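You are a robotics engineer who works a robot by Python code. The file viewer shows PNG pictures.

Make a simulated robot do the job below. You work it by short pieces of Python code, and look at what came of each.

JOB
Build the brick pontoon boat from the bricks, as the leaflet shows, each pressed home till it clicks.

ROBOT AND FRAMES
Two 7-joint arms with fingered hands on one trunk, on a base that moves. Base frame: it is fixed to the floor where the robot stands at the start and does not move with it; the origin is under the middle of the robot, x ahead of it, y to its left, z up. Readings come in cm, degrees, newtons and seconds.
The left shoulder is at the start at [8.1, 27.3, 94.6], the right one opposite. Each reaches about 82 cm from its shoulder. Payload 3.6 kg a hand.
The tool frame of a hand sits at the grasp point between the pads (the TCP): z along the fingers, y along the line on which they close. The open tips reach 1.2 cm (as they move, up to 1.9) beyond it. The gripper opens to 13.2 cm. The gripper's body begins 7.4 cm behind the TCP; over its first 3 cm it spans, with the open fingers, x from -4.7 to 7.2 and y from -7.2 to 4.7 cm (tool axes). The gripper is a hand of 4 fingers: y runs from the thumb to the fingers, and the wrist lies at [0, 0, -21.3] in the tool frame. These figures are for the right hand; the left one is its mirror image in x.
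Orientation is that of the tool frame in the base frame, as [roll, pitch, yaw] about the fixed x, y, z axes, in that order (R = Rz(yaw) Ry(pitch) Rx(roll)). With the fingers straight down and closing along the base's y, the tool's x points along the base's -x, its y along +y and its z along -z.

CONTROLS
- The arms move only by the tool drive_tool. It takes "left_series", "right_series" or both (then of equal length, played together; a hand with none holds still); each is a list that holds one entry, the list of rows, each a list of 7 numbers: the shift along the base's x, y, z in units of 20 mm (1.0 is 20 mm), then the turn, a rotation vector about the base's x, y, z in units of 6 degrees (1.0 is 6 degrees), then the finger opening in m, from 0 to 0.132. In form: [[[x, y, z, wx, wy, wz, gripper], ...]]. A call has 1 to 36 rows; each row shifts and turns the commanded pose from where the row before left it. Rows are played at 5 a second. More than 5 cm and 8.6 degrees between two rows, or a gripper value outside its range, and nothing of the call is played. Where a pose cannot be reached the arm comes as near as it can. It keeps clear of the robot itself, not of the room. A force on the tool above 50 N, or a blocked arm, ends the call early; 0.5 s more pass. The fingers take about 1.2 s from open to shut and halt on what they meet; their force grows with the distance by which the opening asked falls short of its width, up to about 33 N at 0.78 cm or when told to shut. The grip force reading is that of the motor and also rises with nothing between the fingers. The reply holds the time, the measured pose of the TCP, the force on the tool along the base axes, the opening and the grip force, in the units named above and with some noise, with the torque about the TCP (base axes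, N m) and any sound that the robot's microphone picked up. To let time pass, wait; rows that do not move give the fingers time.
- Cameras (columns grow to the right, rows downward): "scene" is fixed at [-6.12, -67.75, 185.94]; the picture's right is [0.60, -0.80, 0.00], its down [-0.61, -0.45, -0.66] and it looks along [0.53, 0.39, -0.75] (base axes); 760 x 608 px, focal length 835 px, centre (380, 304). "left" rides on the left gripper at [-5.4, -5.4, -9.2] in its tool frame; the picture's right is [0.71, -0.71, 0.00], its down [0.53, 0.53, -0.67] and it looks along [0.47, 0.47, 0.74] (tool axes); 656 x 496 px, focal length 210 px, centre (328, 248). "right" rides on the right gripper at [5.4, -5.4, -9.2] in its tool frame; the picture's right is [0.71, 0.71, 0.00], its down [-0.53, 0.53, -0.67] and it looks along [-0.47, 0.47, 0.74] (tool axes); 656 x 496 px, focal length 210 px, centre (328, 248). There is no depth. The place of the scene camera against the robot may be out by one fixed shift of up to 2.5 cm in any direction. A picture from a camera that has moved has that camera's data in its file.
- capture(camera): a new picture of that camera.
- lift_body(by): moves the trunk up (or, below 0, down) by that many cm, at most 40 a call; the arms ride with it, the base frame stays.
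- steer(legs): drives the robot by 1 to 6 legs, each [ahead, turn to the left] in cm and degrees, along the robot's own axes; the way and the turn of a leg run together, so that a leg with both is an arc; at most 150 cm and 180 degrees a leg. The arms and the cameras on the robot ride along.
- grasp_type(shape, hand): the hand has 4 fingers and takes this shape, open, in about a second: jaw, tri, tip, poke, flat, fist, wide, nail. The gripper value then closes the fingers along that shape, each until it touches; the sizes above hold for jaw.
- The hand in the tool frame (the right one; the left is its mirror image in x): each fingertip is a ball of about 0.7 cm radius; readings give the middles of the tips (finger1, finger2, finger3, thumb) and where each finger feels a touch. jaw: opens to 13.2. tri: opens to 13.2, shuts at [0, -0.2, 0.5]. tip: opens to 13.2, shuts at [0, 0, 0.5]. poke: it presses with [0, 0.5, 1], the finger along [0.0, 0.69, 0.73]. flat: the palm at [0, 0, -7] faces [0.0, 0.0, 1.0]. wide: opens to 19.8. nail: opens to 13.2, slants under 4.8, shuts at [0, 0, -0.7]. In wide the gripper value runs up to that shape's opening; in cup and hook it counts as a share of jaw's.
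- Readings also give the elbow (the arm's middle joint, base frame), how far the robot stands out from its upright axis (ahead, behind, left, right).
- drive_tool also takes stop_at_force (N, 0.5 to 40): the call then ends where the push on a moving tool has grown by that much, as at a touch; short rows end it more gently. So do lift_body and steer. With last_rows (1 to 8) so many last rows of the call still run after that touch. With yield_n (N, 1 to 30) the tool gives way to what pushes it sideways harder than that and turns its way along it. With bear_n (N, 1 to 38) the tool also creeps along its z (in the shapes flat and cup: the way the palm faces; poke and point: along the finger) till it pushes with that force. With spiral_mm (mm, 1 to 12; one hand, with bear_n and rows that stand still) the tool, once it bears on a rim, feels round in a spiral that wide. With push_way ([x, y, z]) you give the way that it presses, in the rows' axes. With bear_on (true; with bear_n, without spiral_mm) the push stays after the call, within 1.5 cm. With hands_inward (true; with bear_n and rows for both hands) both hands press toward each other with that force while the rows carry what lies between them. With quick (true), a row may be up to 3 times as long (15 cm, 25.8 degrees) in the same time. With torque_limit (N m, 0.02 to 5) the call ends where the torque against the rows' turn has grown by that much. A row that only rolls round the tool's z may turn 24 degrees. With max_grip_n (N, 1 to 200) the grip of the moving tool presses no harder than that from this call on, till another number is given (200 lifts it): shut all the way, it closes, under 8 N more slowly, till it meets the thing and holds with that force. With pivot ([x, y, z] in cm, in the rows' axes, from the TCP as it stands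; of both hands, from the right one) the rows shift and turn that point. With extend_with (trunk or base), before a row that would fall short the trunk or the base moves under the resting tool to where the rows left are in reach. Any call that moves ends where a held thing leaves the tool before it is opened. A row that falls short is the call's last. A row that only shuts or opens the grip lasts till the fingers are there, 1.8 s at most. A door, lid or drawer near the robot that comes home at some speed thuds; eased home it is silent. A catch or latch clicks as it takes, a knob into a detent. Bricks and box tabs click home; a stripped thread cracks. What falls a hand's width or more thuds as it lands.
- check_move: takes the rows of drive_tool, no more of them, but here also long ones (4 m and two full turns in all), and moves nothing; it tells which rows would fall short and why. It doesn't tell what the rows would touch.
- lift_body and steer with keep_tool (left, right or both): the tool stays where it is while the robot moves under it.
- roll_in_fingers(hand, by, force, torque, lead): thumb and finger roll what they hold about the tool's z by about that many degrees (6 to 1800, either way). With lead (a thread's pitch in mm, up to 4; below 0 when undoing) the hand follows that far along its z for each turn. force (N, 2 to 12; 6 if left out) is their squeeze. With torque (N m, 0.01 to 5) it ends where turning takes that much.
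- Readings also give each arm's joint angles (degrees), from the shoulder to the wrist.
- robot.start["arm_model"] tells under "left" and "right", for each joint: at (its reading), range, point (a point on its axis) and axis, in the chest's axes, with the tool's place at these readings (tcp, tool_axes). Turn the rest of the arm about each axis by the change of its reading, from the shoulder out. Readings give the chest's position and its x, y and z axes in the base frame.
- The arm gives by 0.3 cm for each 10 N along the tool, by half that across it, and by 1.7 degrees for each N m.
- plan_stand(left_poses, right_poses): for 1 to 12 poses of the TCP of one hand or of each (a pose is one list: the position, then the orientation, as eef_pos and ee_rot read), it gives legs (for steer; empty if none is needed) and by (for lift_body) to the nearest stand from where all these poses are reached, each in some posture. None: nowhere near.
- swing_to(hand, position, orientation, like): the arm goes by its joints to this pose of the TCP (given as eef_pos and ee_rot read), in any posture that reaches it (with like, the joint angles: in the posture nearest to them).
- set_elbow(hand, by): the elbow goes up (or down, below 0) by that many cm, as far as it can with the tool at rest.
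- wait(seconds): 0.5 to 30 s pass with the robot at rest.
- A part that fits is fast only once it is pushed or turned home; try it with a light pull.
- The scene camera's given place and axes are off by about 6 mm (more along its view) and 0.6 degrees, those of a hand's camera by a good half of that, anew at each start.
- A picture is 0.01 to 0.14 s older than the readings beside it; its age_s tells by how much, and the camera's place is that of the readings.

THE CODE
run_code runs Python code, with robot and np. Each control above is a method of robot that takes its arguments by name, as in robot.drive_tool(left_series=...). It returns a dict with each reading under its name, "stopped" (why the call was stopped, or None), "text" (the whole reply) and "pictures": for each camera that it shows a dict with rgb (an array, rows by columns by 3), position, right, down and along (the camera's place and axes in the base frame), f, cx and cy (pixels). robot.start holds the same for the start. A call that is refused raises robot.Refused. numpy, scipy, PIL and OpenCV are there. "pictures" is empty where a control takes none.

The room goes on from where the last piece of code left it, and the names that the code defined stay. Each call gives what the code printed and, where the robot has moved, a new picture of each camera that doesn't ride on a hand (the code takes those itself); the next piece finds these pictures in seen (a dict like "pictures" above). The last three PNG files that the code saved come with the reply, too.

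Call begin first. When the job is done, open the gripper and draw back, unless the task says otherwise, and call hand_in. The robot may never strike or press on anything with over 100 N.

Request:
begin()

```text
The code runs in /workdir/runs/start0.
time_s: 0.0
left_eef_pos: [41.76, 1.16, 100.14]
left_ee_rot: [180.0, 0.0, 180.0]
left_contact_force: [0.4, 0.0, 0.2]
left_moment: [-0.01, 0.03, 0.01]
left_grip_width: 13.17
left_finger_force: 0.0
left_shape: jaw
left_fingertips: [[-7.3, 0.05, 0.45], [-0.06, 7.31, 0.51], [7.31, 0.01, 0.52], [0.01, -7.31, 0.44]]
left_joint angles: [122.8, 30.1, -54.7, 77.8, -69.1, 115.2, -6.2]
left_elbow: [36.36, 26.49, 108.14]
right_eef_pos: [39.03, -35.73, 99.06]
right_ee_rot: [180.0, 0.0, 180.0]
right_contact_force: [0.0, 0.5, 0.7]
right_moment: [0.0, 0.01, 0.02]
right_grip_width: 13.21
right_finger_force: 0.1
right_shape: jaw
right_fingertips: [[7.19, -0.03, 0.5], [0.0, 7.21, 0.5], [-7.18, -0.04, 0.51], [0.09, -7.34, 0.53]]
right_joint angles: [116.1, 90.5, -64.2, 105.3, -58.2, 115.2, 139.7]
right_elbow: [20.61, -53.17, 106.86]
trunk travel left (down, up): [-20.0, 47.6]
robot x, y, heading: [-0.02, -0.06, -0.1]
stands out: [50.0, 25.3, 34.6, 60.3]
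chest position: [4.03, -0.04, 92.25]
chest axes: [[0.982, 0.0, -0.189], [0.0, 1.0, 0.0], [0.189, 0.0, 0.982]]
at 0 s; pictures: scene
```

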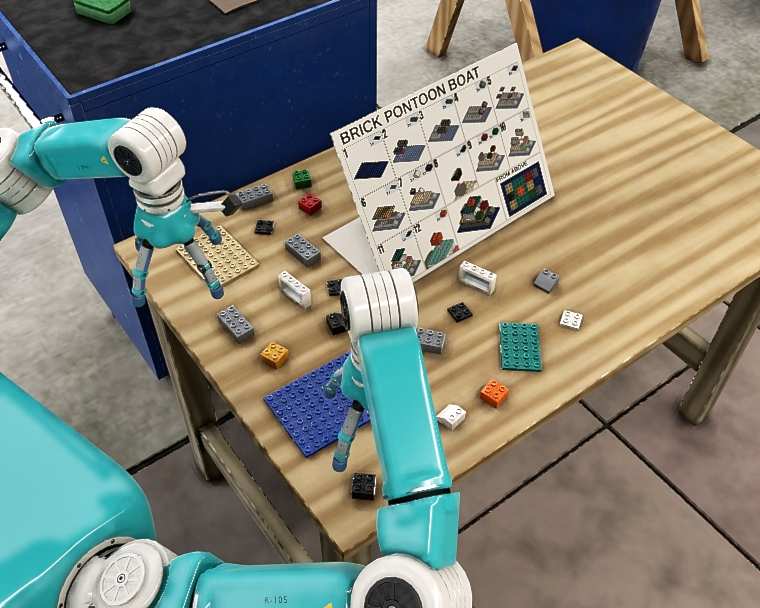

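```python
from PIL import Image
import json
print(robot.start.keys())
print(robot.start['arm_model'])
for c in ['left','right','scene']:
    r=robot.capture(camera=c)
    p=r['pictures'][c]
    print(c,{k:v for k,v in p.items() if k!='rgb'})
    im=Image.fromarray(p['rgb'])
    if c=='scene':
        im=im.crop((320,30,570,290)).resize((1250,1300),Image.LANCZOS)
    else: im=im.resize((1312,992),Image.LANCZOS)
    im.save(c+'.png')
print(r['text'])
```

```text
dict_keys(['stopped', 'text', 'time_s', 'left_eef_pos', 'left_ee_rot', 'left_contact_force', 'left_moment', 'left_grip_width', 'left_finger_force', 'left_shape', 'left_fingertips', 'left_joint angles', 'left_elbow', 'right_eef_pos', 'right_ee_rot', 'right_contact_force', 'right_moment', 'right_grip_width', 'right_finger_force', 'right_shape', 'right_fingertips', 'right_joint angles', 'right_elbow', 'trunk travel left (down, up)', 'robot x, y, heading', 'stands out', 'chest position', 'chest axes', 'pictures', 'arm_model'])
{'left': {'at': [122.83, 30.05, -54.67, 77.76, -69.07, 115.21, -6.23], 'range': [[-66.0, 170.0], [-23.0, 147.0], [-147.0, 147.0], [2.0, 144.0], [-164.0, 164.0], [-115.0, 115.0], [-172.0, 172.0]], 'point': [[1.88, 21.46, 0.13], [3.57, 27.35, 3.1], [11.23, 27.88, 8.45], [28.64, 26.39, 21.87], [31.22, 18.84, 27.33], [31.53, 1.23, 35.88], [32.57, 1.23, 30.48]], 'axis': [[0.0003, -0.9554, -0.2955], [-0.5429, -0.2483, 0.8022], [-0.8186, -0.0565, -0.5715], [0.5513, -0.3566, -0.7543], [-0.016, 0.8994, -0.4369], [0.9761, 0.1089, 0.1883], [-0.1894, 0.0001, 0.9819]], 'slides': [False, False, False, False, False, False, False], 'tcp': [35.56, 1.23, 14.98], 'tool_axes': [[-0.9819, -0.0003, -0.1894], [-0.0002, 1.0, -0.0001], [0.1894, -0.0001, -0.9819]]}, 'right': {'at': [116.07, 90.51, -64.23, 105.34, -58.15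, 115.24, 139.7], 'range': [[-66.0, 170.0], [-23.0, 147.0], [-147.0, 147.0], [2.0, 144.0], [-164.0, 164.0], [-115.0, 115.0], [-172.0, 172.0]], 'point': [[1.88, -21.45, 0.14], [3.68, -27.4, 2.9], [6.09, -35.62, 6.68], [13.41, -53.41, 17.43], [19.14, -49.15, 23.95], [28.82, -35.65, 34.31], [29.87, -35.65, 28.91]], 'axis': [[-0.0003, -0.9553, 0.2956], [0.4404, -0.2655, -0.8577], [0.2574, -0.8779, 0.4039], [-0.7705, 0.0658, 0.6341], [0.4944, 0.6897, 0.5291], [-0.7484, 0.6473, -0.1444], [0.1891, -0.0004, -0.982]], 'slides': [False, False, False, False, False, False, False], 'tcp': [32.85, -35.66, 13.4], 'tool_axes': [[-0.982, 0.0006, -0.1891], [0.0007, 1.0, -0.0003], [0.1891, -0.0004, -0.982]]}}
left {'position': array([ 47.32,  -4.18, 109.35]), 'right': array([-7.068e-01, -7.074e-01, -6.000e-04]), 'down': array([-0.5259,  0.5249,  0.6691]), 'along': array([-0.473 ,  0.4733, -0.7431]), 'f': 209.6, 'cx': 328.0, 'cy': 248.0, 'age_s': 0.045}
right {'position': array([ 33.51, -41.1 , 108.19]), 'right': array([-7.062e-01,  7.080e-01,  1.000e-04]), 'down': array([0.5269, 0.5254, 0.668 ]), 'along': array([ 0.4728,  0.4718, -0.7442]), 'f': 209.6, 'cx': 328.0, 'cy': 248.0, 'age_s': 0.055}
scene {'position': array([ -6.12, -67.75, 185.94]), 'right': array([ 0.5954, -0.8035,  0.    ]), 'down': array([-0.6062, -0.4492, -0.6563]), 'along': array([ 0.5273,  0.3907, -0.7545]), 'f': 835.2, 'cx': 380.0, 'cy': 304.0, 'age_s': 0.08}
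taken
at 0 s; pictures: left.png, right.png, scene.png
```

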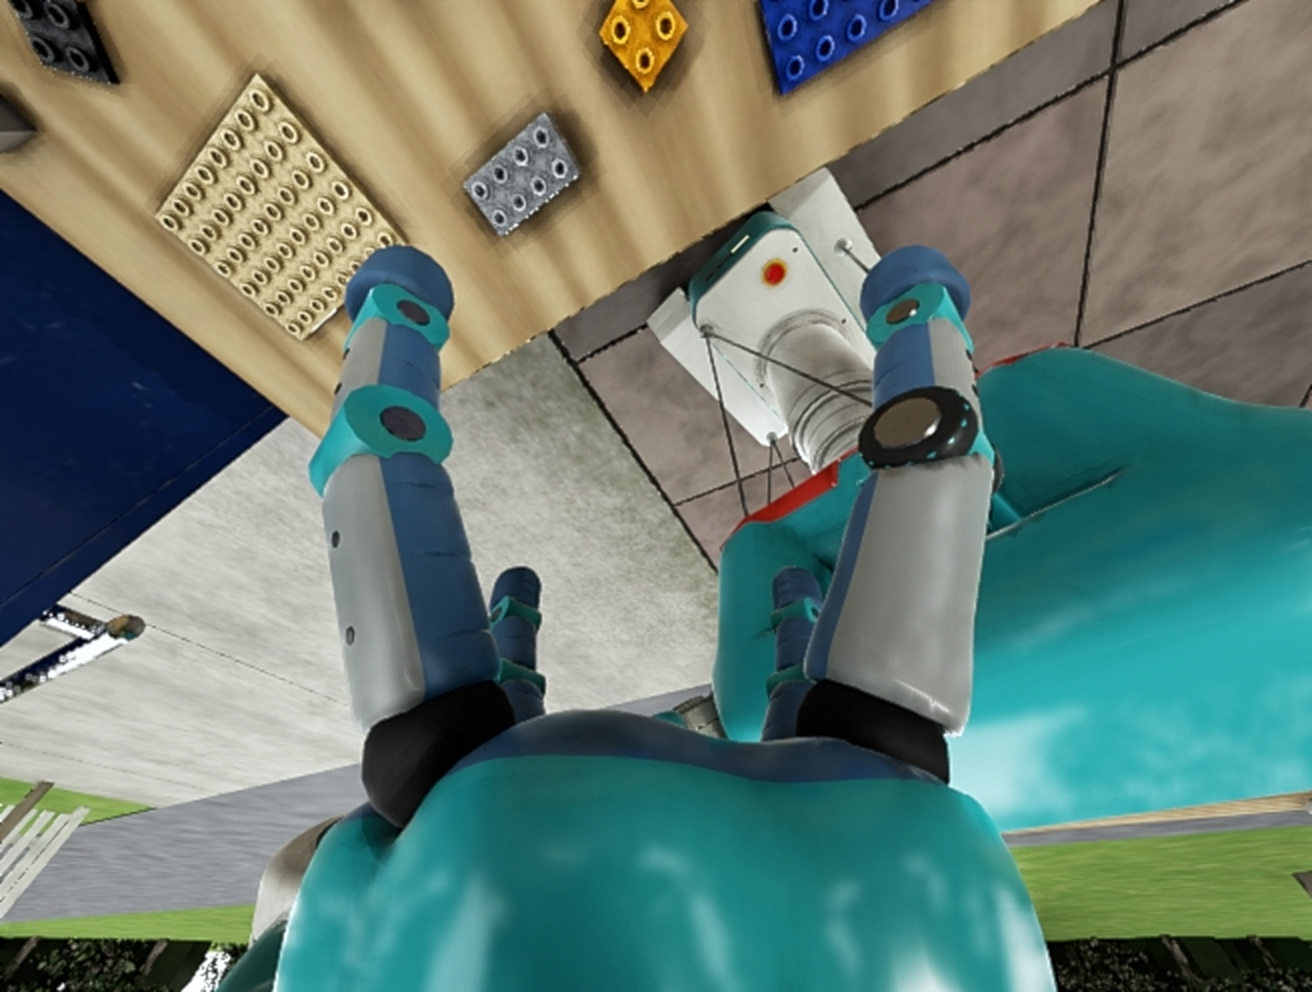

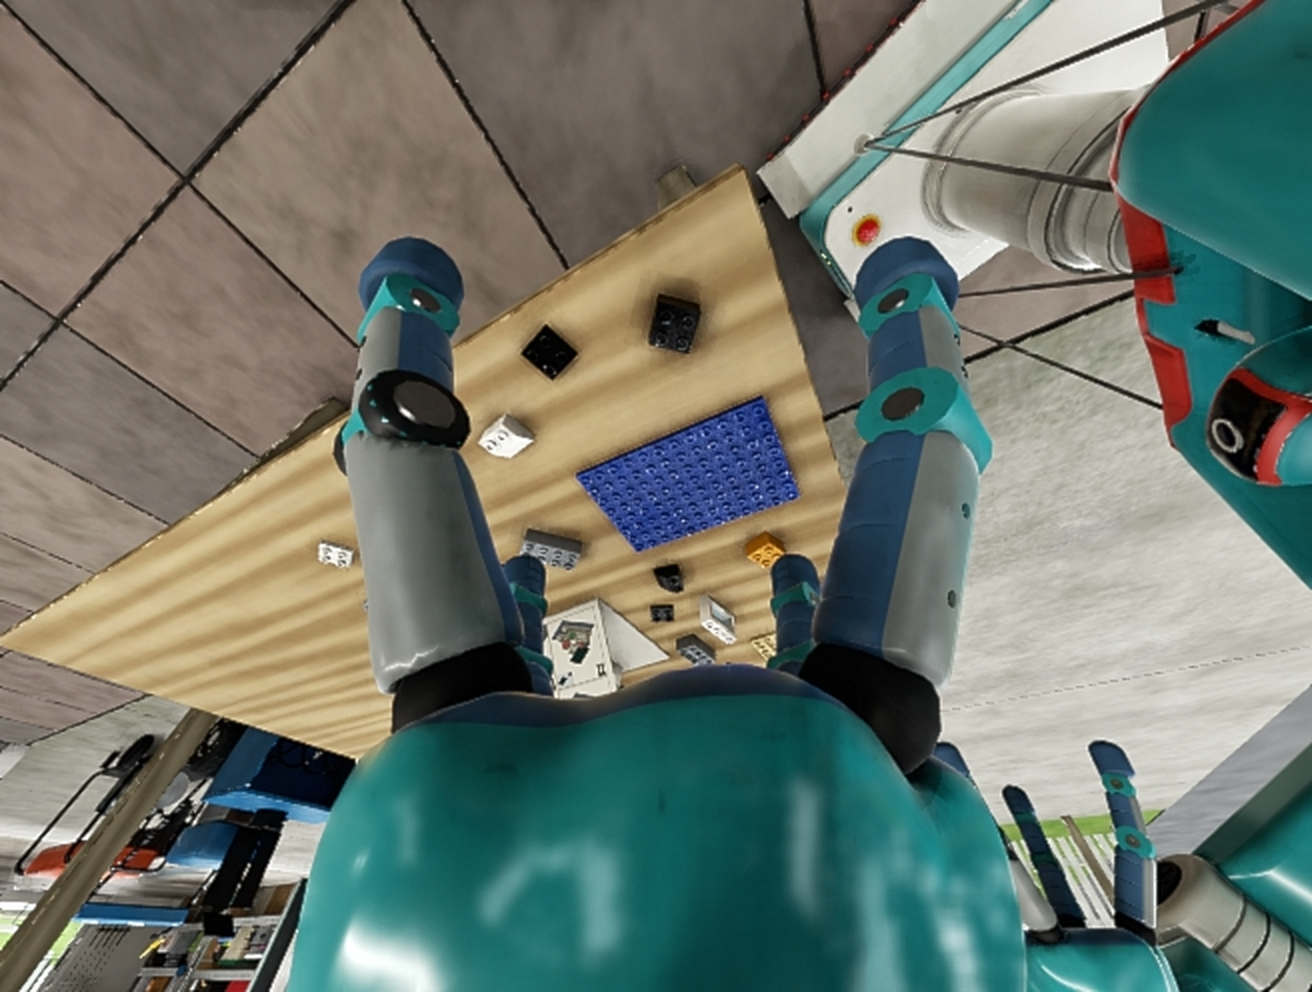

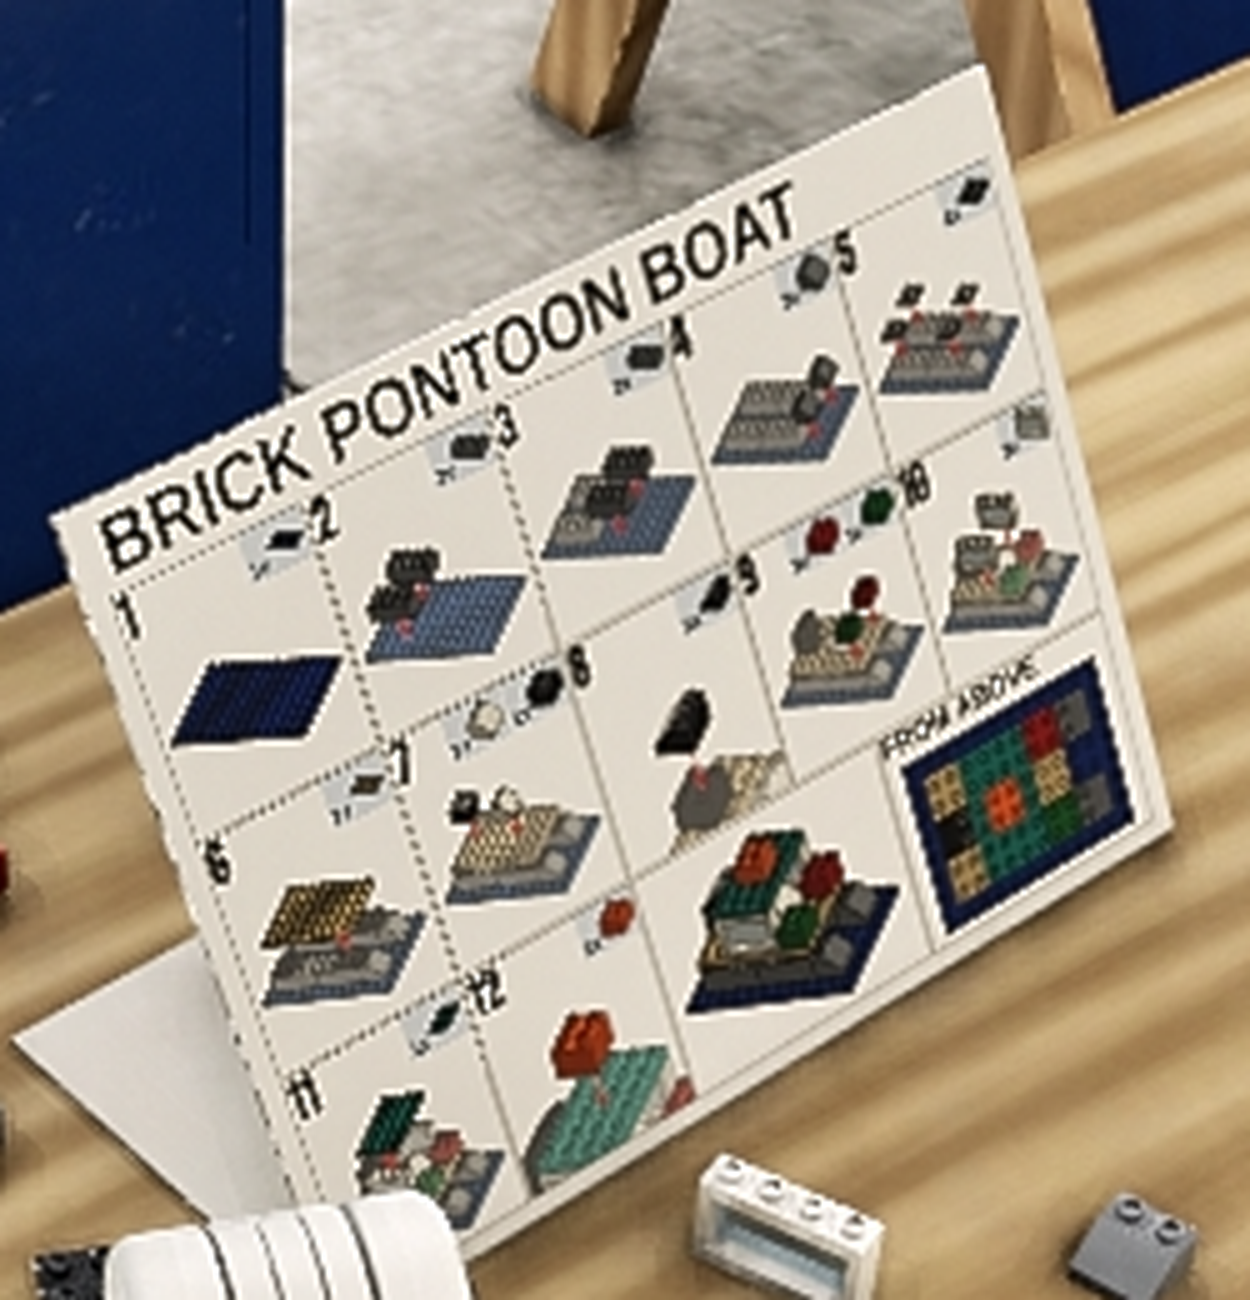

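```python
from scipy.spatial.transform import Rotation as Rot
import cv2, pickle, time
np.set_printoptions(precision=2,suppress=True,linewidth=150)
def cap(c):
    r=robot.capture(camera=c); return r['pictures'][c]
P0={c:cap(c) for c in ['left','right','scene']}
def ray(p,u,v):
    d=p['along']+p['right']*(u-p['cx'])/p['f']+p['down']*(v-p['cy'])/p['f']
    return np.array(p['position'],float), d/np.linalg.norm(d)
def onz(p,u,v,z):
    o,d=ray(p,u,v); return o+d*(z-o[2])/d[2]
def proj(p,X):
    X=np.asarray(X,float)-p['position']
    z=X@p['along']
    return np.stack([p['cx']+p['f']*(X@p['right'])/z,p['cy']+p['f']*(X@p['down'])/z],-1)
def tri(obs):
    A=np.zeros((3,3));b=np.zeros(3)
    for p,u,v in obs:
        o,d=ray(p,u,v);M=np.eye(3)-np.outer(d,d);A+=M;b+=M@o
    X=np.linalg.solve(A,b)
    return X,[np.round(proj(p,X)-[u,v],1) for p,u,v in obs]
S,L,R_=P0['scene'],P0['left'],P0['right']
print(tri([(S,264,399),(L,783/2,93/2),(R_,800/2,495/2)]))
print(tri([(L,783/2,93/2),(R_,800/2,495/2)]))
print(tri([(S,305,456),(R_,763/2,397/2)]))
print(tri([(S,343,555),(R_,742/2,165/2)]))
for z in [74,76,78]:
  print(z,[onz(S,u,v,z) for u,v in [(114,247),(343,555),(579,39),(554,197),(420,275),(323,240)]])
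r=robot.wait(seconds=0.5); print(r['text'])
```

```text
(array([43.19, -9.62, 76.67]), [array([5.6, 5.1]), array([-3.4,  1.7]), array([3.5, 3.3])])
(array([ 43.18, -10.18,  75.98]), [array([-0.5, -2.6]), array([ 1.2, -0.3])])
(array([ 40.85, -18.71,  71.54]), [array([1.7, 5.6]), array([0.6, 4.6])])
(array([ 30.95, -35.07,  76.07]), [array([6.6, 2.4]), array([6.9, 4.3])])
74 [array([53.67, 39.07, 74.  ]), array([ 31.37, -33.49,  74.  ]), array([170.42,   2.29,  74.  ]), array([115.6 , -20.86,  74.  ]), array([ 82.13, -11.48,  74.  ]), array([78.62,  8.54, 74.  ])]
76 [array([52.6 , 37.16, 76.  ]), array([ 30.7, -34.1,  76. ]), array([167.26,   1.04,  76.  ]), array([113.43, -21.69,  76.  ]), array([ 80.55, -12.49,  76.  ]), array([77.11,  7.18, 76.  ])]
78 [array([51.53, 35.25, 78.  ]), array([ 30.03, -34.71,  78.  ]), array([164.11,  -0.22,  78.  ]), array([111.25, -22.53,  78.  ]), array([ 78.98, -13.49,  78.  ]), array([75.6 ,  5.82, 78.  ])]
time_s: 0.5
left_eef_pos: [41.71, 1.16, 100.09]
left_ee_rot: [180.0, -0.1, 180.0]
left_contact_force: [-0.1, 0.0, -0.4]
left_mean force: [0.04, 0.15, 0.15]
left_moment: [-0.03, 0.02, 0.03]
left_grip_width: 13.17
left_finger_force: 0.0
left_shape: jaw
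left_fingertips: [[-7.3, 0.05, 0.45], [-0.06, 7.31, 0.51], [7.31, 0.01, 0.52], [0.01, -7.31, 0.44]]
left_joint angles: [122.8, 30.1, -54.7, 77.9, -69.0, 115.2, -6.1]
left_elbow: [36.36, 26.49, 108.14]
right_eef_pos: [38.99, -35.71, 99.01]
right_ee_rot: [180.0, -0.1, 180.0]
right_contact_force: [-0.6, -0.2, 0.2]
right_mean force: [0.16, 0.26, 0.1]
right_moment: [-0.02, 0.0, 0.0]
right_grip_width: 13.21
right_finger_force: 0.0
right_shape: jaw
right_fingertips: [[7.19, -0.03, 0.5], [0.0, 7.21, 0.5], [-7.18, -0.04, 0.51], [0.09, -7.34, 0.53]]
right_joint angles: [116.0, 90.5, -64.2, 105.5, -58.1, 115.2, 139.8]
right_elbow: [20.39, -53.46, 106.85]
trunk travel left (down, up): [-20.0, 47.6]
robot x, y, heading: [-0.02, -0.06, -0.1]
stands out: [49.9, 25.3, 34.6, 60.3]
chest position: [4.03, -0.04, 92.25]
chest axes: [[0.982, 0.0, -0.189], [0.0, 1.0, 0.0001], [0.189, -0.0001, 0.982]]
at 1 s; pictures: scene
```

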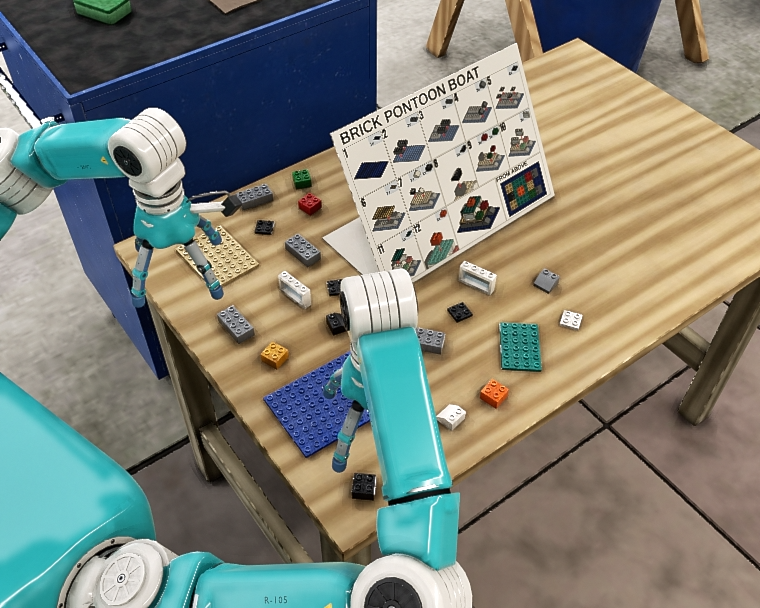

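```python
ST={'r':r}
def upd(r):
    if 'left_eef_pos' in r: ST['r']=r
    return r
def pose(h,r=None):
    r=r or ST['r']
    return np.array(r[h+'_eef_pos'],float), Rot.from_euler('xyz',r[h+'_ee_rot'],degrees=True)
GR={'left':0.132,'right':0.132}
def rows_to(h,pos=None,R=None,g=None,step=3.0,astep=7.0,frm=None,nmin=1):
    p0,R0=frm or pose(h)
    pos=p0 if pos is None else np.array(pos,float)
    R=R0 if R is None else R
    d=pos-p0; w=np.degrees((R*R0.inv()).as_rotvec())
    n=int(max(nmin,np.ceil(np.linalg.norm(d)/step),np.ceil(np.linalg.norm(w)/astep)))
    g=GR[h] if g is None else g
    return [[*(d/n/2),*(w/n/6),g] for i in range(n)]
def brief(r,h):
    s=f"{h} t={r['time_s']} pos={r[h+'_eef_pos']} rot={r[h+'_ee_rot']} F={r[h+'_contact_force']} M={r[h+'_moment']} w={r[h+'_grip_width']} gf={r[h+'_finger_force']}"
    if r.get('stopped'): s+=' STOP:'+str(r['stopped'])
    known=('time_s','left_','right_','trunk travel','robot x','stands out','chest ')
    ex=[l for l in r['text'].split('\n') if not l.startswith(known) or (l.startswith(h+'_') and ('touch' in l or 'mean' in l))]
    print(s,'|',' / '.join(ex))
def drive(h,rows,quiet=False,**k):
    rows=[[float(x) for x in row] for row in rows]
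    for i in range(0,len(rows),36):
        r=upd(robot.drive_tool(**{h+'_series':[rows[i:i+36]]},**k))
        GR[h]=rows[i:i+36][-1][6]
        if r.get('stopped'): break
    if not quiet or r.get('stopped'): brief(r,h)
    return r
def move(h,pos=None,R=None,g=None,step=3.0,astep=7.0,quiet=False,**k):
    return drive(h,rows_to(h,pos,R,g,step,astep),quiet=quiet,**k)
def check(h,pos,R):
    r=robot.check_move(**{h+'_series':[[[float(x) for x in row] for row in rows_to(h,pos,R,step=6,astep=12)]]})
    print(r['text'])
def Rdown(yaw):  # yaw=0: tool x along -x, y along +y
    return Rot.from_euler('xyz',[180,0,180+yaw],degrees=True)
def eul(R): return [float(x) for x in R.as_euler('xyz',degrees=True)]
def save(p,name,crop=None,s=2):
    im=Image.fromarray(p['rgb'])
    if crop: im=im.crop(crop)
    im.resize((int(im.width*s),int(im.height*s)),Image.LANCZOS).save(name)
# leaflet estimate
br=onz(S,554,197,75); bl=onz(S,385,293,75)
e=(br-bl)/np.linalg.norm(br-bl); print(bl,br,np.linalg.norm(br-bl),e)
o,d=ray(S,517,43); t=((br-o)@e)/(d@e); tr=o+t*d; print(tr)
o,d=ray(S,331,133); t=(tr[2]-o[2])/d[2]; tl=o+t*d; print(tl,np.linalg.norm(tr-tl))
print(robot.plan_stand(right_poses=[[105,-32,92,*eul(Rot.from_euler('xyz',[-90,0,0],degrees=True))]])['text'])
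```

```text
[74.03 -9.47 75.  ] [114.51 -21.27  75.  ] 42.17056867840255 [ 0.96 -0.28 -0.  ]
[118.82  -6.49 101.65]
[ 77.67   4.26 101.65] 42.53316317444499
legs: [[0.0, -41.6], [90.31, 0.0], [0.0, 41.6]]
by: 10.0
at 1 s; pictures: scene
```

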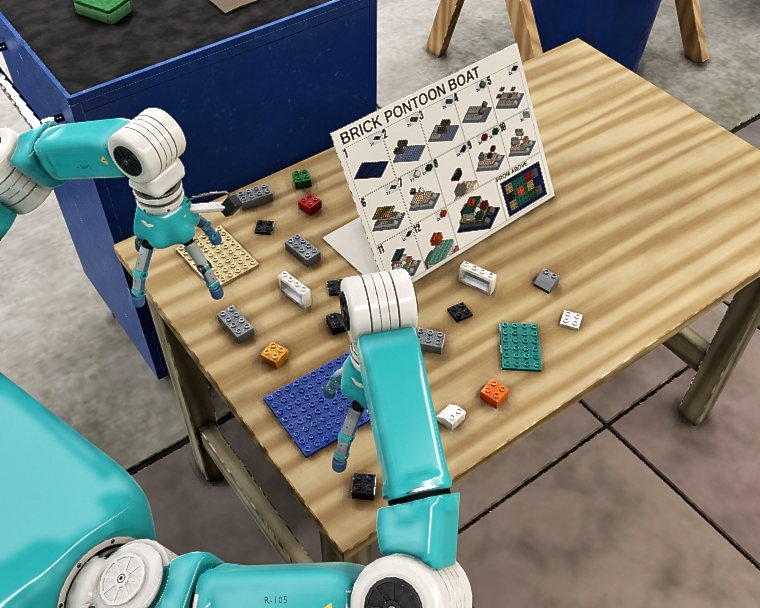

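```python
r=upd(robot.lift_body(by=10)); print(r['text'])
r=upd(robot.grasp_type(shape='fist',hand='right')); brief(r,'right'); print(r['right_fingertips'])
r=upd(robot.grasp_type(shape='tip',hand='left')); brief(r,'left'); print(r['left_fingertips'])
save(cap('right'),'right.png',s=1.5); save(cap('left'),'left.png',s=1.5)
```

```text
time_s: 2.3
left_eef_pos: [41.92, 1.19, 109.94]
left_ee_rot: [-179.7, -0.1, 180.0]
left_contact_force: [0.4, 0.1, -0.6]
left_moment: [0.0, 0.01, -0.01]
left_grip_width: 13.17
left_finger_force: 0.1
left_shape: jaw
left_fingertips: [[-7.3, 0.05, 0.45], [-0.06, 7.31, 0.51], [7.31, 0.01, 0.52], [0.01, -7.31, 0.44]]
left_joint angles: [118.4, 28.4, -56.8, 73.2, -69.9, 114.0, -11.2]
left_elbow: [34.04, 26.39, 118.52]
right_eef_pos: [38.98, -35.67, 108.85]
right_ee_rot: [-180.0, 0.2, 179.9]
right_contact_force: [-0.4, -0.5, -0.5]
right_moment: [-0.03, -0.02, 0.02]
right_grip_width: 13.21
right_finger_force: 0.0
right_shape: jaw
right_fingertips: [[7.19, -0.03, 0.5], [0.0, 7.21, 0.5], [-7.18, -0.04, 0.51], [0.09, -7.34, 0.53]]
right_joint angles: [108.6, 86.4, -63.2, 101.8, -60.8, 114.9, 137.8]
right_elbow: [19.77, -52.69, 116.97]
trunk travel left (down, up): [-30.0, 37.6]
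robot x, y, heading: [-0.02, -0.06, -0.1]
stands out: [50.0, 25.3, 34.5, 59.7]
chest position: [2.18, -0.04, 102.24]
chest axes: [[0.9953, 0.0, -0.0972], [0.0, 1.0, 0.0001], [0.0972, -0.0001, 0.9953]]
right t=3.9 pos=[38.9, -35.62, 109.14] rot=[-180.0, 0.2, -180.0] F=[0.6, 0.4, -0.3] M=[0.0, -0.02, 0.0] w=0.0 gf=0.0 | 
[[0.28, -0.06, 0.1], [-0.05, 0.62, 0.32], [-0.34, 0.04, -0.03], [0.01, 0.5, -1.04]]
left t=4.8 pos=[41.86, 1.23, 110.12] rot=[-179.6, 0.0, 180.0] F=[-0.7, 1.0, 0.1] M=[-0.01, -0.01, 0.01] w=13.17 gf=0.2 | 
[[-9.33, -0.02, -0.8], [-0.06, 7.31, 0.51], [9.27, 0.06, -0.75], [0.01, -7.31, 0.44]]
at 5 s; pictures: scene, right.png, left.png
```

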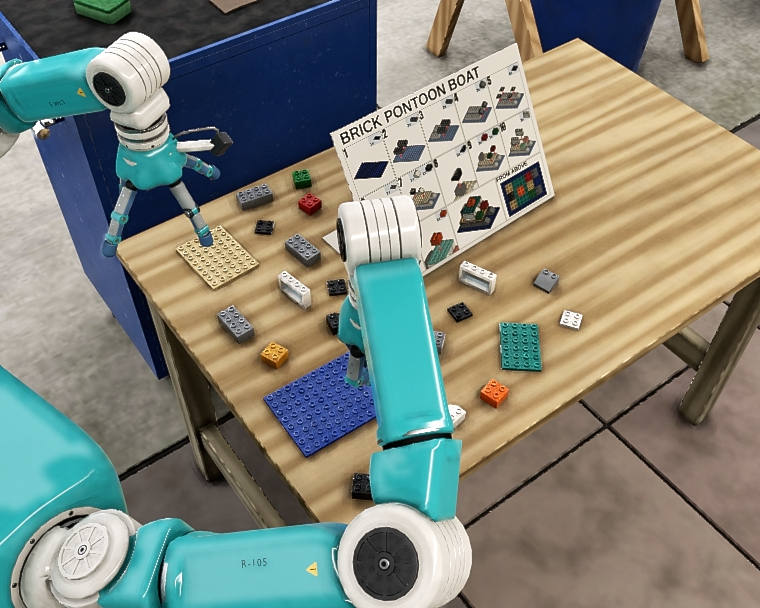

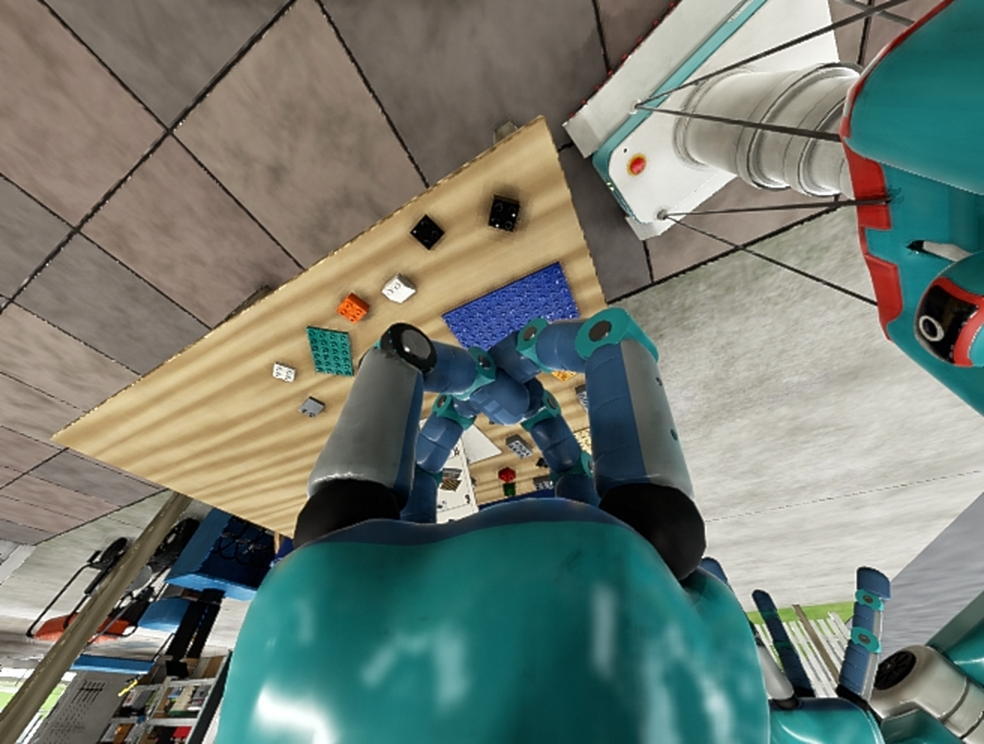

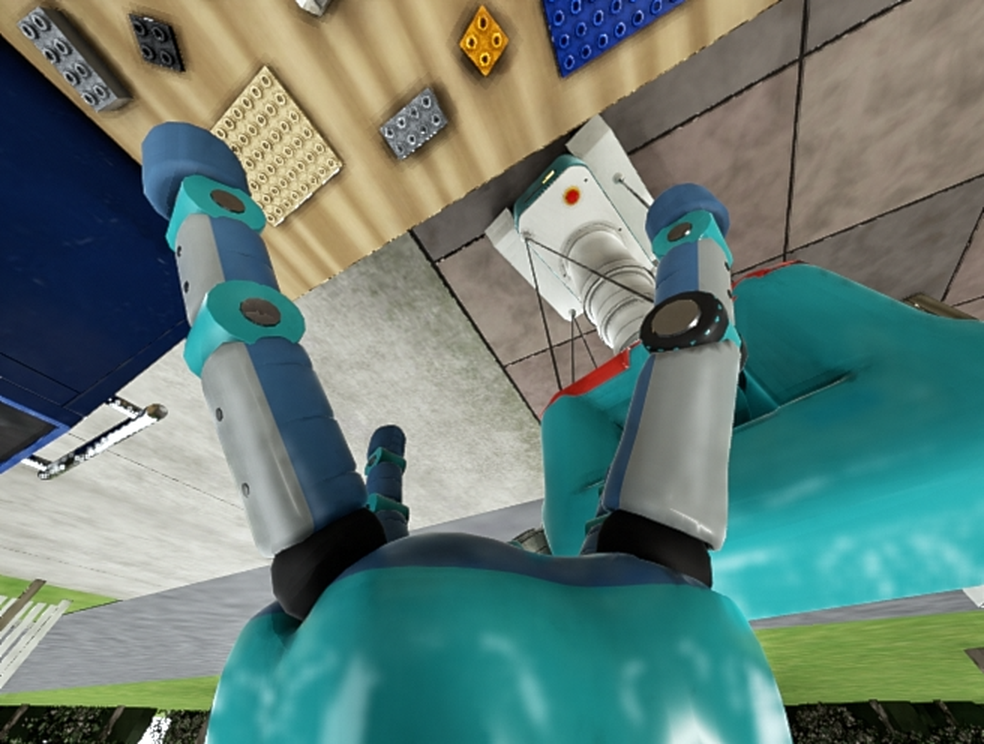

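```python
GR['right']=0.0
r=move('right',[38,-40,105],Rdown(100),astep=8)
r=move('right',[38,-40,105],Rdown(200),astep=8); print(r['right_joint angles'])
r=move('right',[38,-42,105],Rot.from_rotvec(np.radians([-25,15,0]))*Rdown(200),astep=8); print(r['right_joint angles'])
p=cap('right'); print(p['along']); save(p,'right.png',s=1.5)
```

```text
right t=8.7 pos=[38.04, -40.0, 104.97] rot=[180.0, 0.0, -80.3] F=[0.2, 0.0, -0.3] M=[0.03, -0.03, -0.01] w=0.0 gf=0.0 | right joints allow a turn about the tool's z of: [140.0, -200.0]
right t=11.7 pos=[37.87, -40.06, 105.15] rot=[179.8, 0.0, 20.6] F=[0.6, 0.6, -0.1] M=[0.01, 0.0, 0.01] w=0.0 gf=0.1 | right joints allow a turn about the tool's z of: [240.0, -100.0]
[92.3, 93.4, -51.3, 106.2, -64.4, 113.8, -68.5]
right t=12.9 pos=[37.89, -41.97, 104.92] rot=[160.8, 21.9, 16.1] F=[-1.1, -0.1, -0.3] M=[0.01, 0.02, 0.04] w=0.0 gf=0.1 | right joints allow a turn about the tool's z of: [250.0, -90.0]
[138.8, 80.4, -116.6, 102.4, -66.5, 115.1, -73.4]
[-0.43 -0.84 -0.33]
at 13 s; pictures: scene, right.png
```

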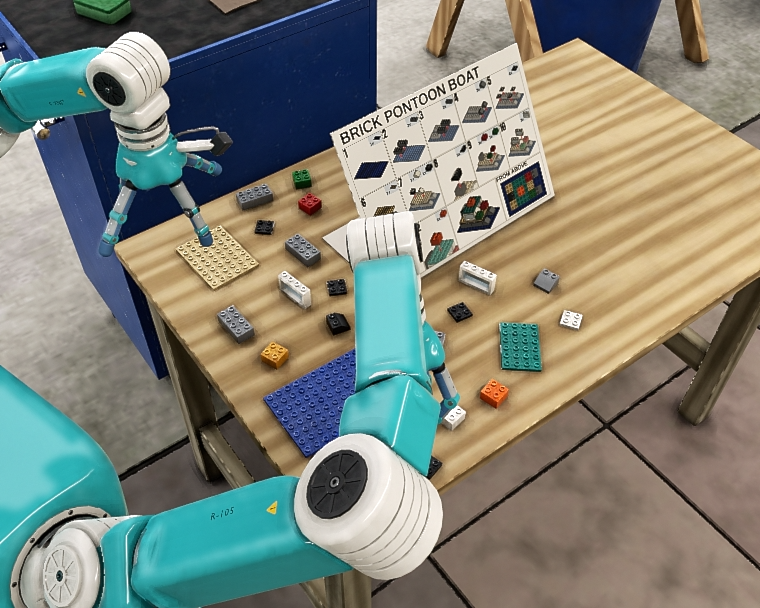

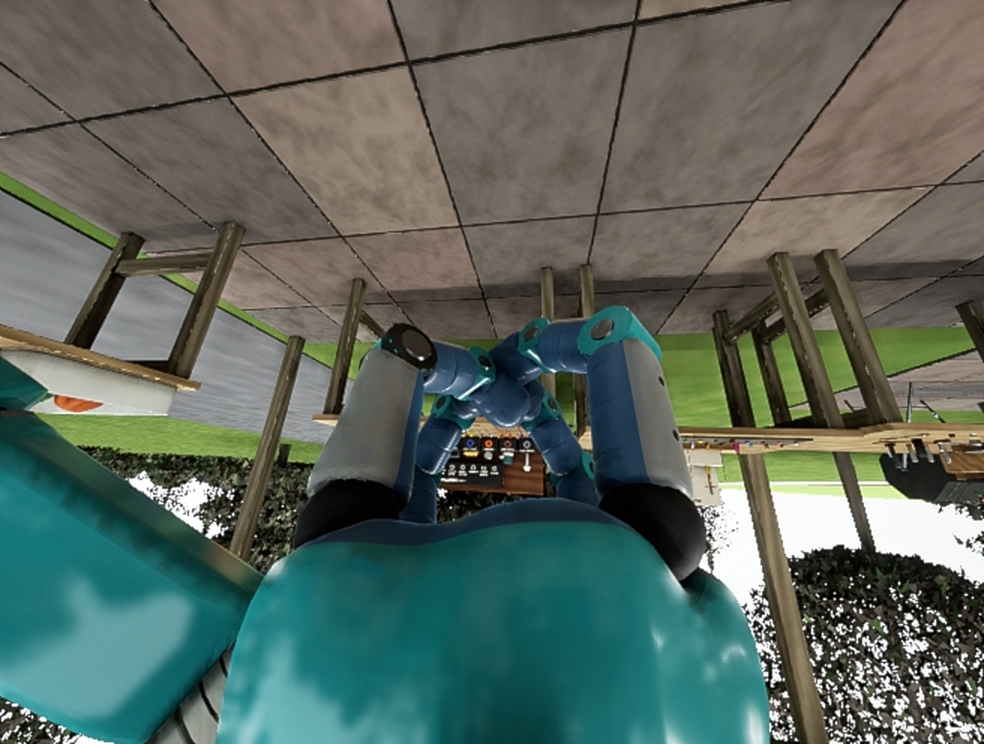

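```python
for u,v in [(232,225),(130,235),(545,268),(780,255),(825,252),(358,280)]: print(onz(p,u/1.5,v/1.5,0))
r=move('right',[36,-34,105],Rdown(200),astep=8)
r=move('right',[36,-30,105],Rdown(100),astep=8); print(r['right_joint angles'],r['stands out'])
r=upd(robot.grasp_type(shape='fist',hand='left')); GR['left']=0.0
r=move('left',[36,22,105],Rdown(-30)); print(r['left_joint angles'],r['stands out'])
r=upd(robot.steer(legs=[[-12,0],[0,-78]])); print(r['text'])
```

```text
[-124.79  -81.73    0.  ]
[-183.11  -64.06    0.  ]
[   2.44 -168.2     0.  ]
[ 108.34 -201.14    0.  ]
[ 126.   -206.24    0.  ]
[-102.6  -137.13    0.  ]
right t=14.2 pos=[36.11, -34.1, 104.86] rot=[179.8, 0.1, 20.0] F=[-0.1, -0.2, -0.2] M=[0.02, 0.02, -0.02] w=0.0 gf=0.0 | right joints allow a turn about the tool's z of: [240.0, -110.0]
right t=17.3 pos=[35.95, -29.94, 105.17] rot=[-179.8, 0.0, -80.3] F=[0.0, 0.5, 0.4] M=[0.0, -0.01, -0.01] w=0.0 gf=0.2 | right joints allow a turn about the tool's z of: [140.0, -220.0]
[148.8, 85.1, -115.4, 115.4, -51.0, 91.3, 40.1] [52.4, 25.6, 34.6, 58.1]
left t=21.7 pos=[36.03, 22.03, 105.19] rot=[179.6, -0.3, 149.9] F=[-0.2, 0.1, -0.9] M=[-0.03, 0.03, 0.0] w=0.0 gf=0.1 | left joints allow a turn about the tool's z of: [130.0, -230.0]
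[112.5, 71.6, -64.8, 114.2, -56.2, 104.0, -46.6] [44.7, 25.9, 53.8, 58.1]
time_s: 27.0
left_eef_pos: [22.27, -29.73, 105.24]
left_ee_rot: [179.7, -0.3, 72.1]
left_contact_force: [0.3, -1.1, 0.5]
left_moment: [-0.05, -0.04, 0.0]
left_grip_width: 0.0
left_finger_force: 0.1
left_shape: fist
left_fingertips: [[-0.39, 0.03, -1.4], [-0.02, 0.61, -1.25], [0.37, 0.05, -1.26], [0.0, 0.87, -2.34]]
left_joint angles: [112.5, 71.3, -64.8, 114.2, -56.2, 103.9, -46.3]
left_elbow: [45.3, -14.23, 118.45]
right_eef_pos: [-28.43, -40.64, 105.12]
right_ee_rot: [-179.8, -0.1, -158.0]
right_contact_force: [-0.4, -0.3, 0.2]
right_moment: [-0.03, -0.02, 0.0]
right_grip_width: 0.0
right_finger_force: 0.0
right_shape: fist
right_fingertips: [[0.54, 0.0, -1.56], [0.04, 0.8, -1.41], [-0.51, 0.08, -1.5], [0.03, 0.65, -2.62]]
right_joint angles: [148.9, 85.3, -115.3, 115.3, -51.0, 91.6, 39.8]
right_elbow: [-52.88, -24.99, 123.7]
trunk travel left (down, up): [-29.9, 37.7]
robot x, y, heading: [-6.51, 0.69, -77.6]
stands out: [44.7, 25.9, 53.7, 58.2]
chest position: [-6.16, -1.12, 102.14]
chest axes: [[0.2099, -0.9729, -0.0969], [0.9775, 0.2108, 0.0], [0.0205, -0.0947, 0.9953]]
at 27 s; pictures: scene
```

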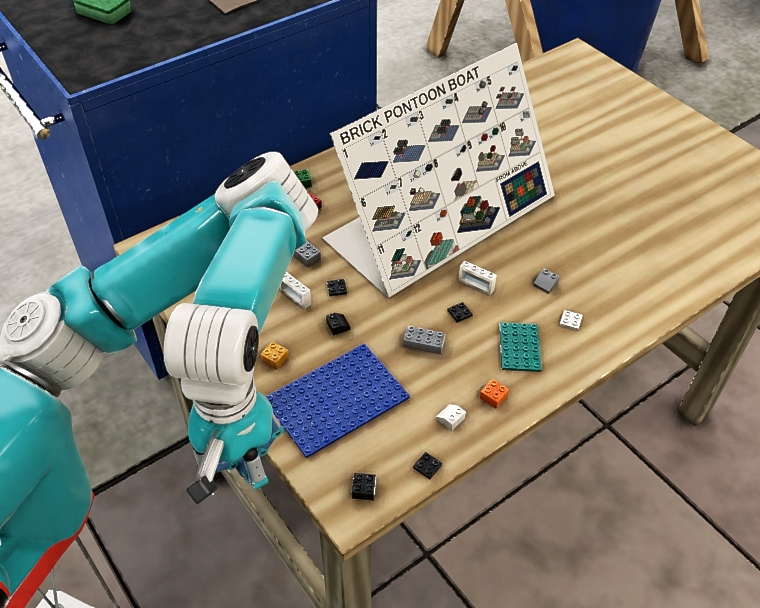

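```python
def base(): return ST['r']['robot x, y, heading']
r=upd(robot.steer(legs=[[0,-17],[80,0]])); print(r['stopped'],base())
r=upd(robot.steer(legs=[[0,77]])); print(r['stopped'],base())
S1=cap('scene'); save(S1,'scene.png',crop=(150,130,620,530),s=3)
```

```text
None [-13.18, -79.34, -95.1]
None [-14.91, -84.91, -18.7]
at 37 s; pictures: scene, scene.png
```

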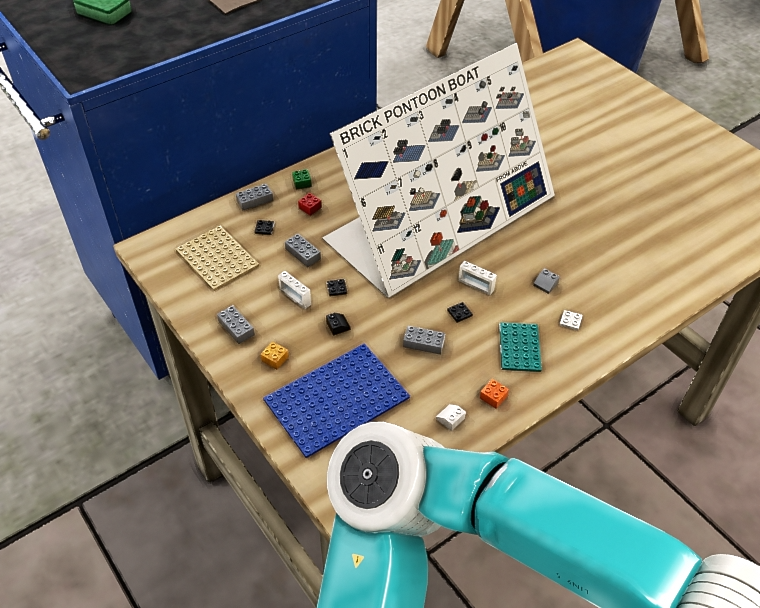

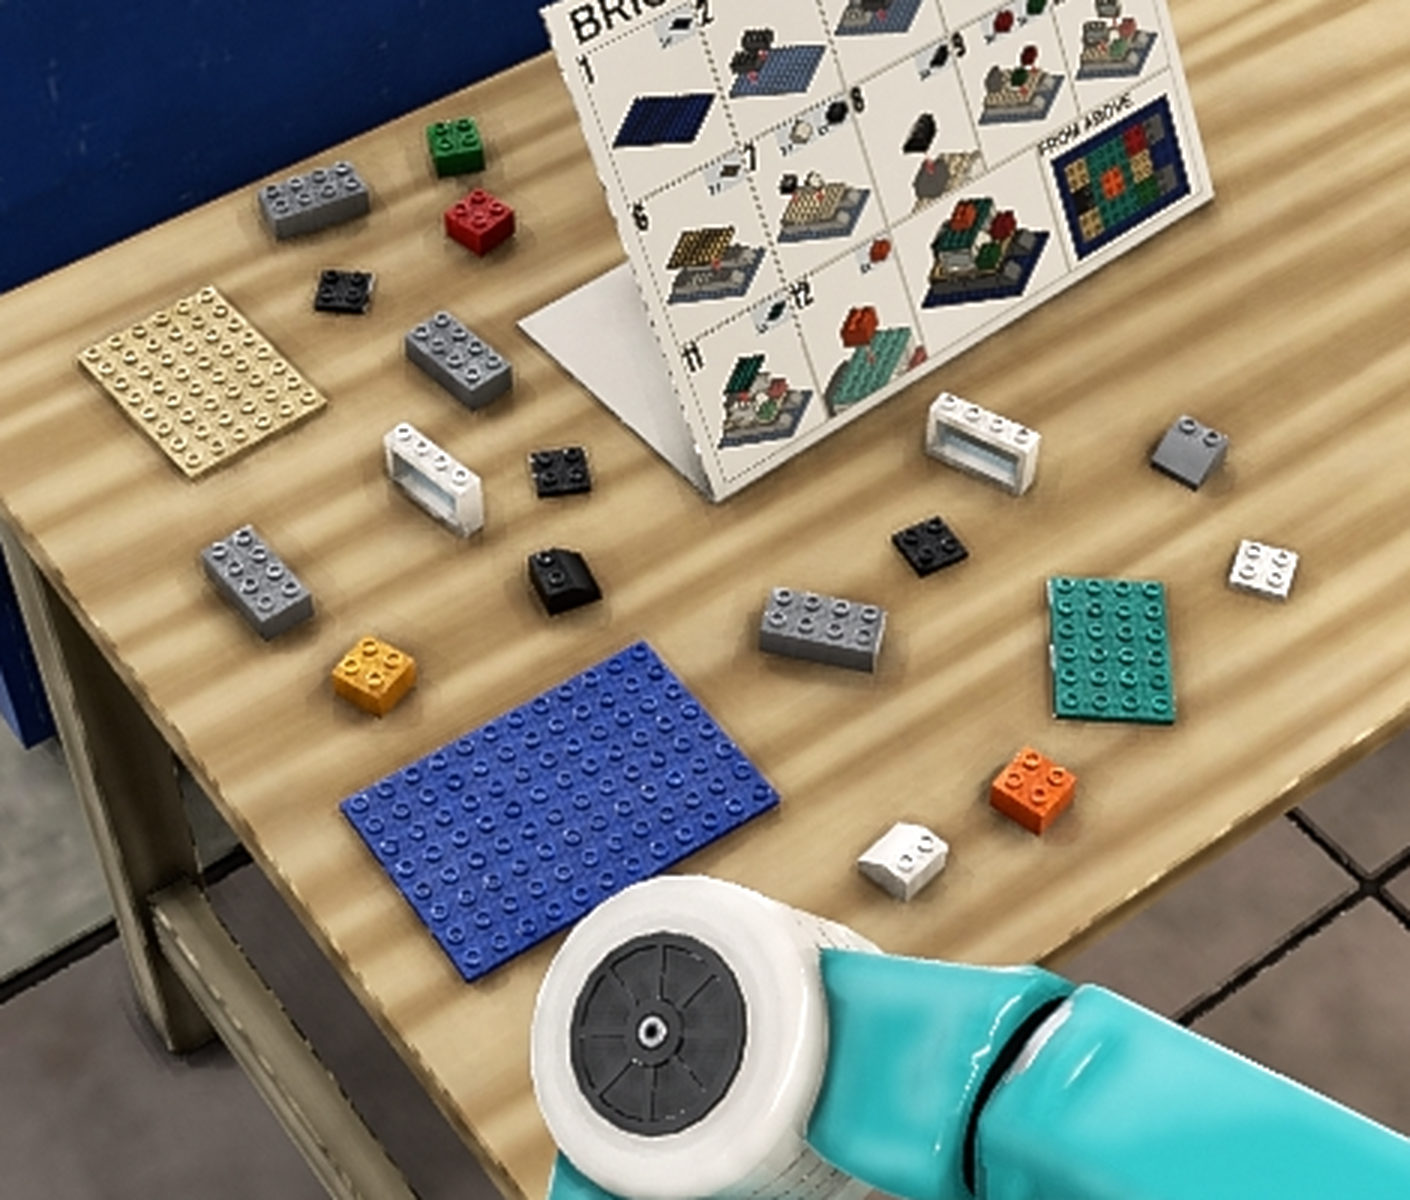

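```python
C0=np.array([31,-34.5]); EA=np.array([0.957,-0.29]); EB=np.array([0.29,0.957])
def ab(p): d=np.array(p[:2])-C0; return np.array([d@EA,d@EB])
def xy(a,b): return C0+a*EA+b*EB
r=upd(robot.steer(legs=[[74,0]])); print(r['stopped'],base(),ab(base()))
r=upd(robot.steer(legs=[[0,92]])); print(r['stopped'],base(),ab(base()))
S2=cap('scene')
save(cap('left'),'left.png',s=1.5);save(cap('right'),'right.png',s=1.5)
print(r['text'])
```

```text
None [54.73, -108.38, -18.3] [ 44.13 -63.82]
None [61.19, -110.26, 73.9] [ 50.86 -63.75]
time_s: 46.6
left_eef_pos: [49.71, -69.85, 104.97]
left_ee_rot: [179.7, -0.2, -136.0]
left_contact_force: [-0.1, 0.4, -0.2]
left_moment: [-0.01, 0.0, 0.01]
left_grip_width: 0.0
left_finger_force: 0.1
left_shape: fist
left_fingertips: [[-0.53, 0.02, -1.53], [0.04, 0.63, -1.37], [0.47, 0.04, -1.56], [0.05, 1.01, -2.4]]
left_joint angles: [111.9, 72.1, -64.5, 114.7, -56.4, 104.0, -46.8]
left_elbow: [22.08, -72.65, 118.19]
right_eef_pos: [99.73, -84.02, 105.04]
right_ee_rot: [-179.8, -0.1, -6.0]
right_contact_force: [0.7, -0.6, -0.3]
right_moment: [-0.04, 0.02, -0.01]
right_grip_width: 0.0
right_finger_force: 0.1
right_shape: fist
right_fingertips: [[0.71, 0.0, -2.21], [0.07, 0.82, -1.98], [-0.56, 0.0, -2.31], [0.05, 0.68, -3.47]]
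right_joint angles: [148.5, 84.8, -115.0, 115.5, -50.9, 91.1, 40.3]
right_elbow: [114.05, -109.3, 123.78]
trunk travel left (down, up): [-29.9, 37.7]
robot x, y, heading: [61.19, -110.26, 73.9]
stands out: [44.7, 25.7, 54.1, 58.0]
chest position: [61.83, -108.54, 102.23]
chest axes: [[0.2728, 0.9572, -0.0967], [-0.9617, 0.2741, 0.0], [0.0265, 0.0929, 0.9953]]
at 47 s; pictures: scene, left.png, right.png
```

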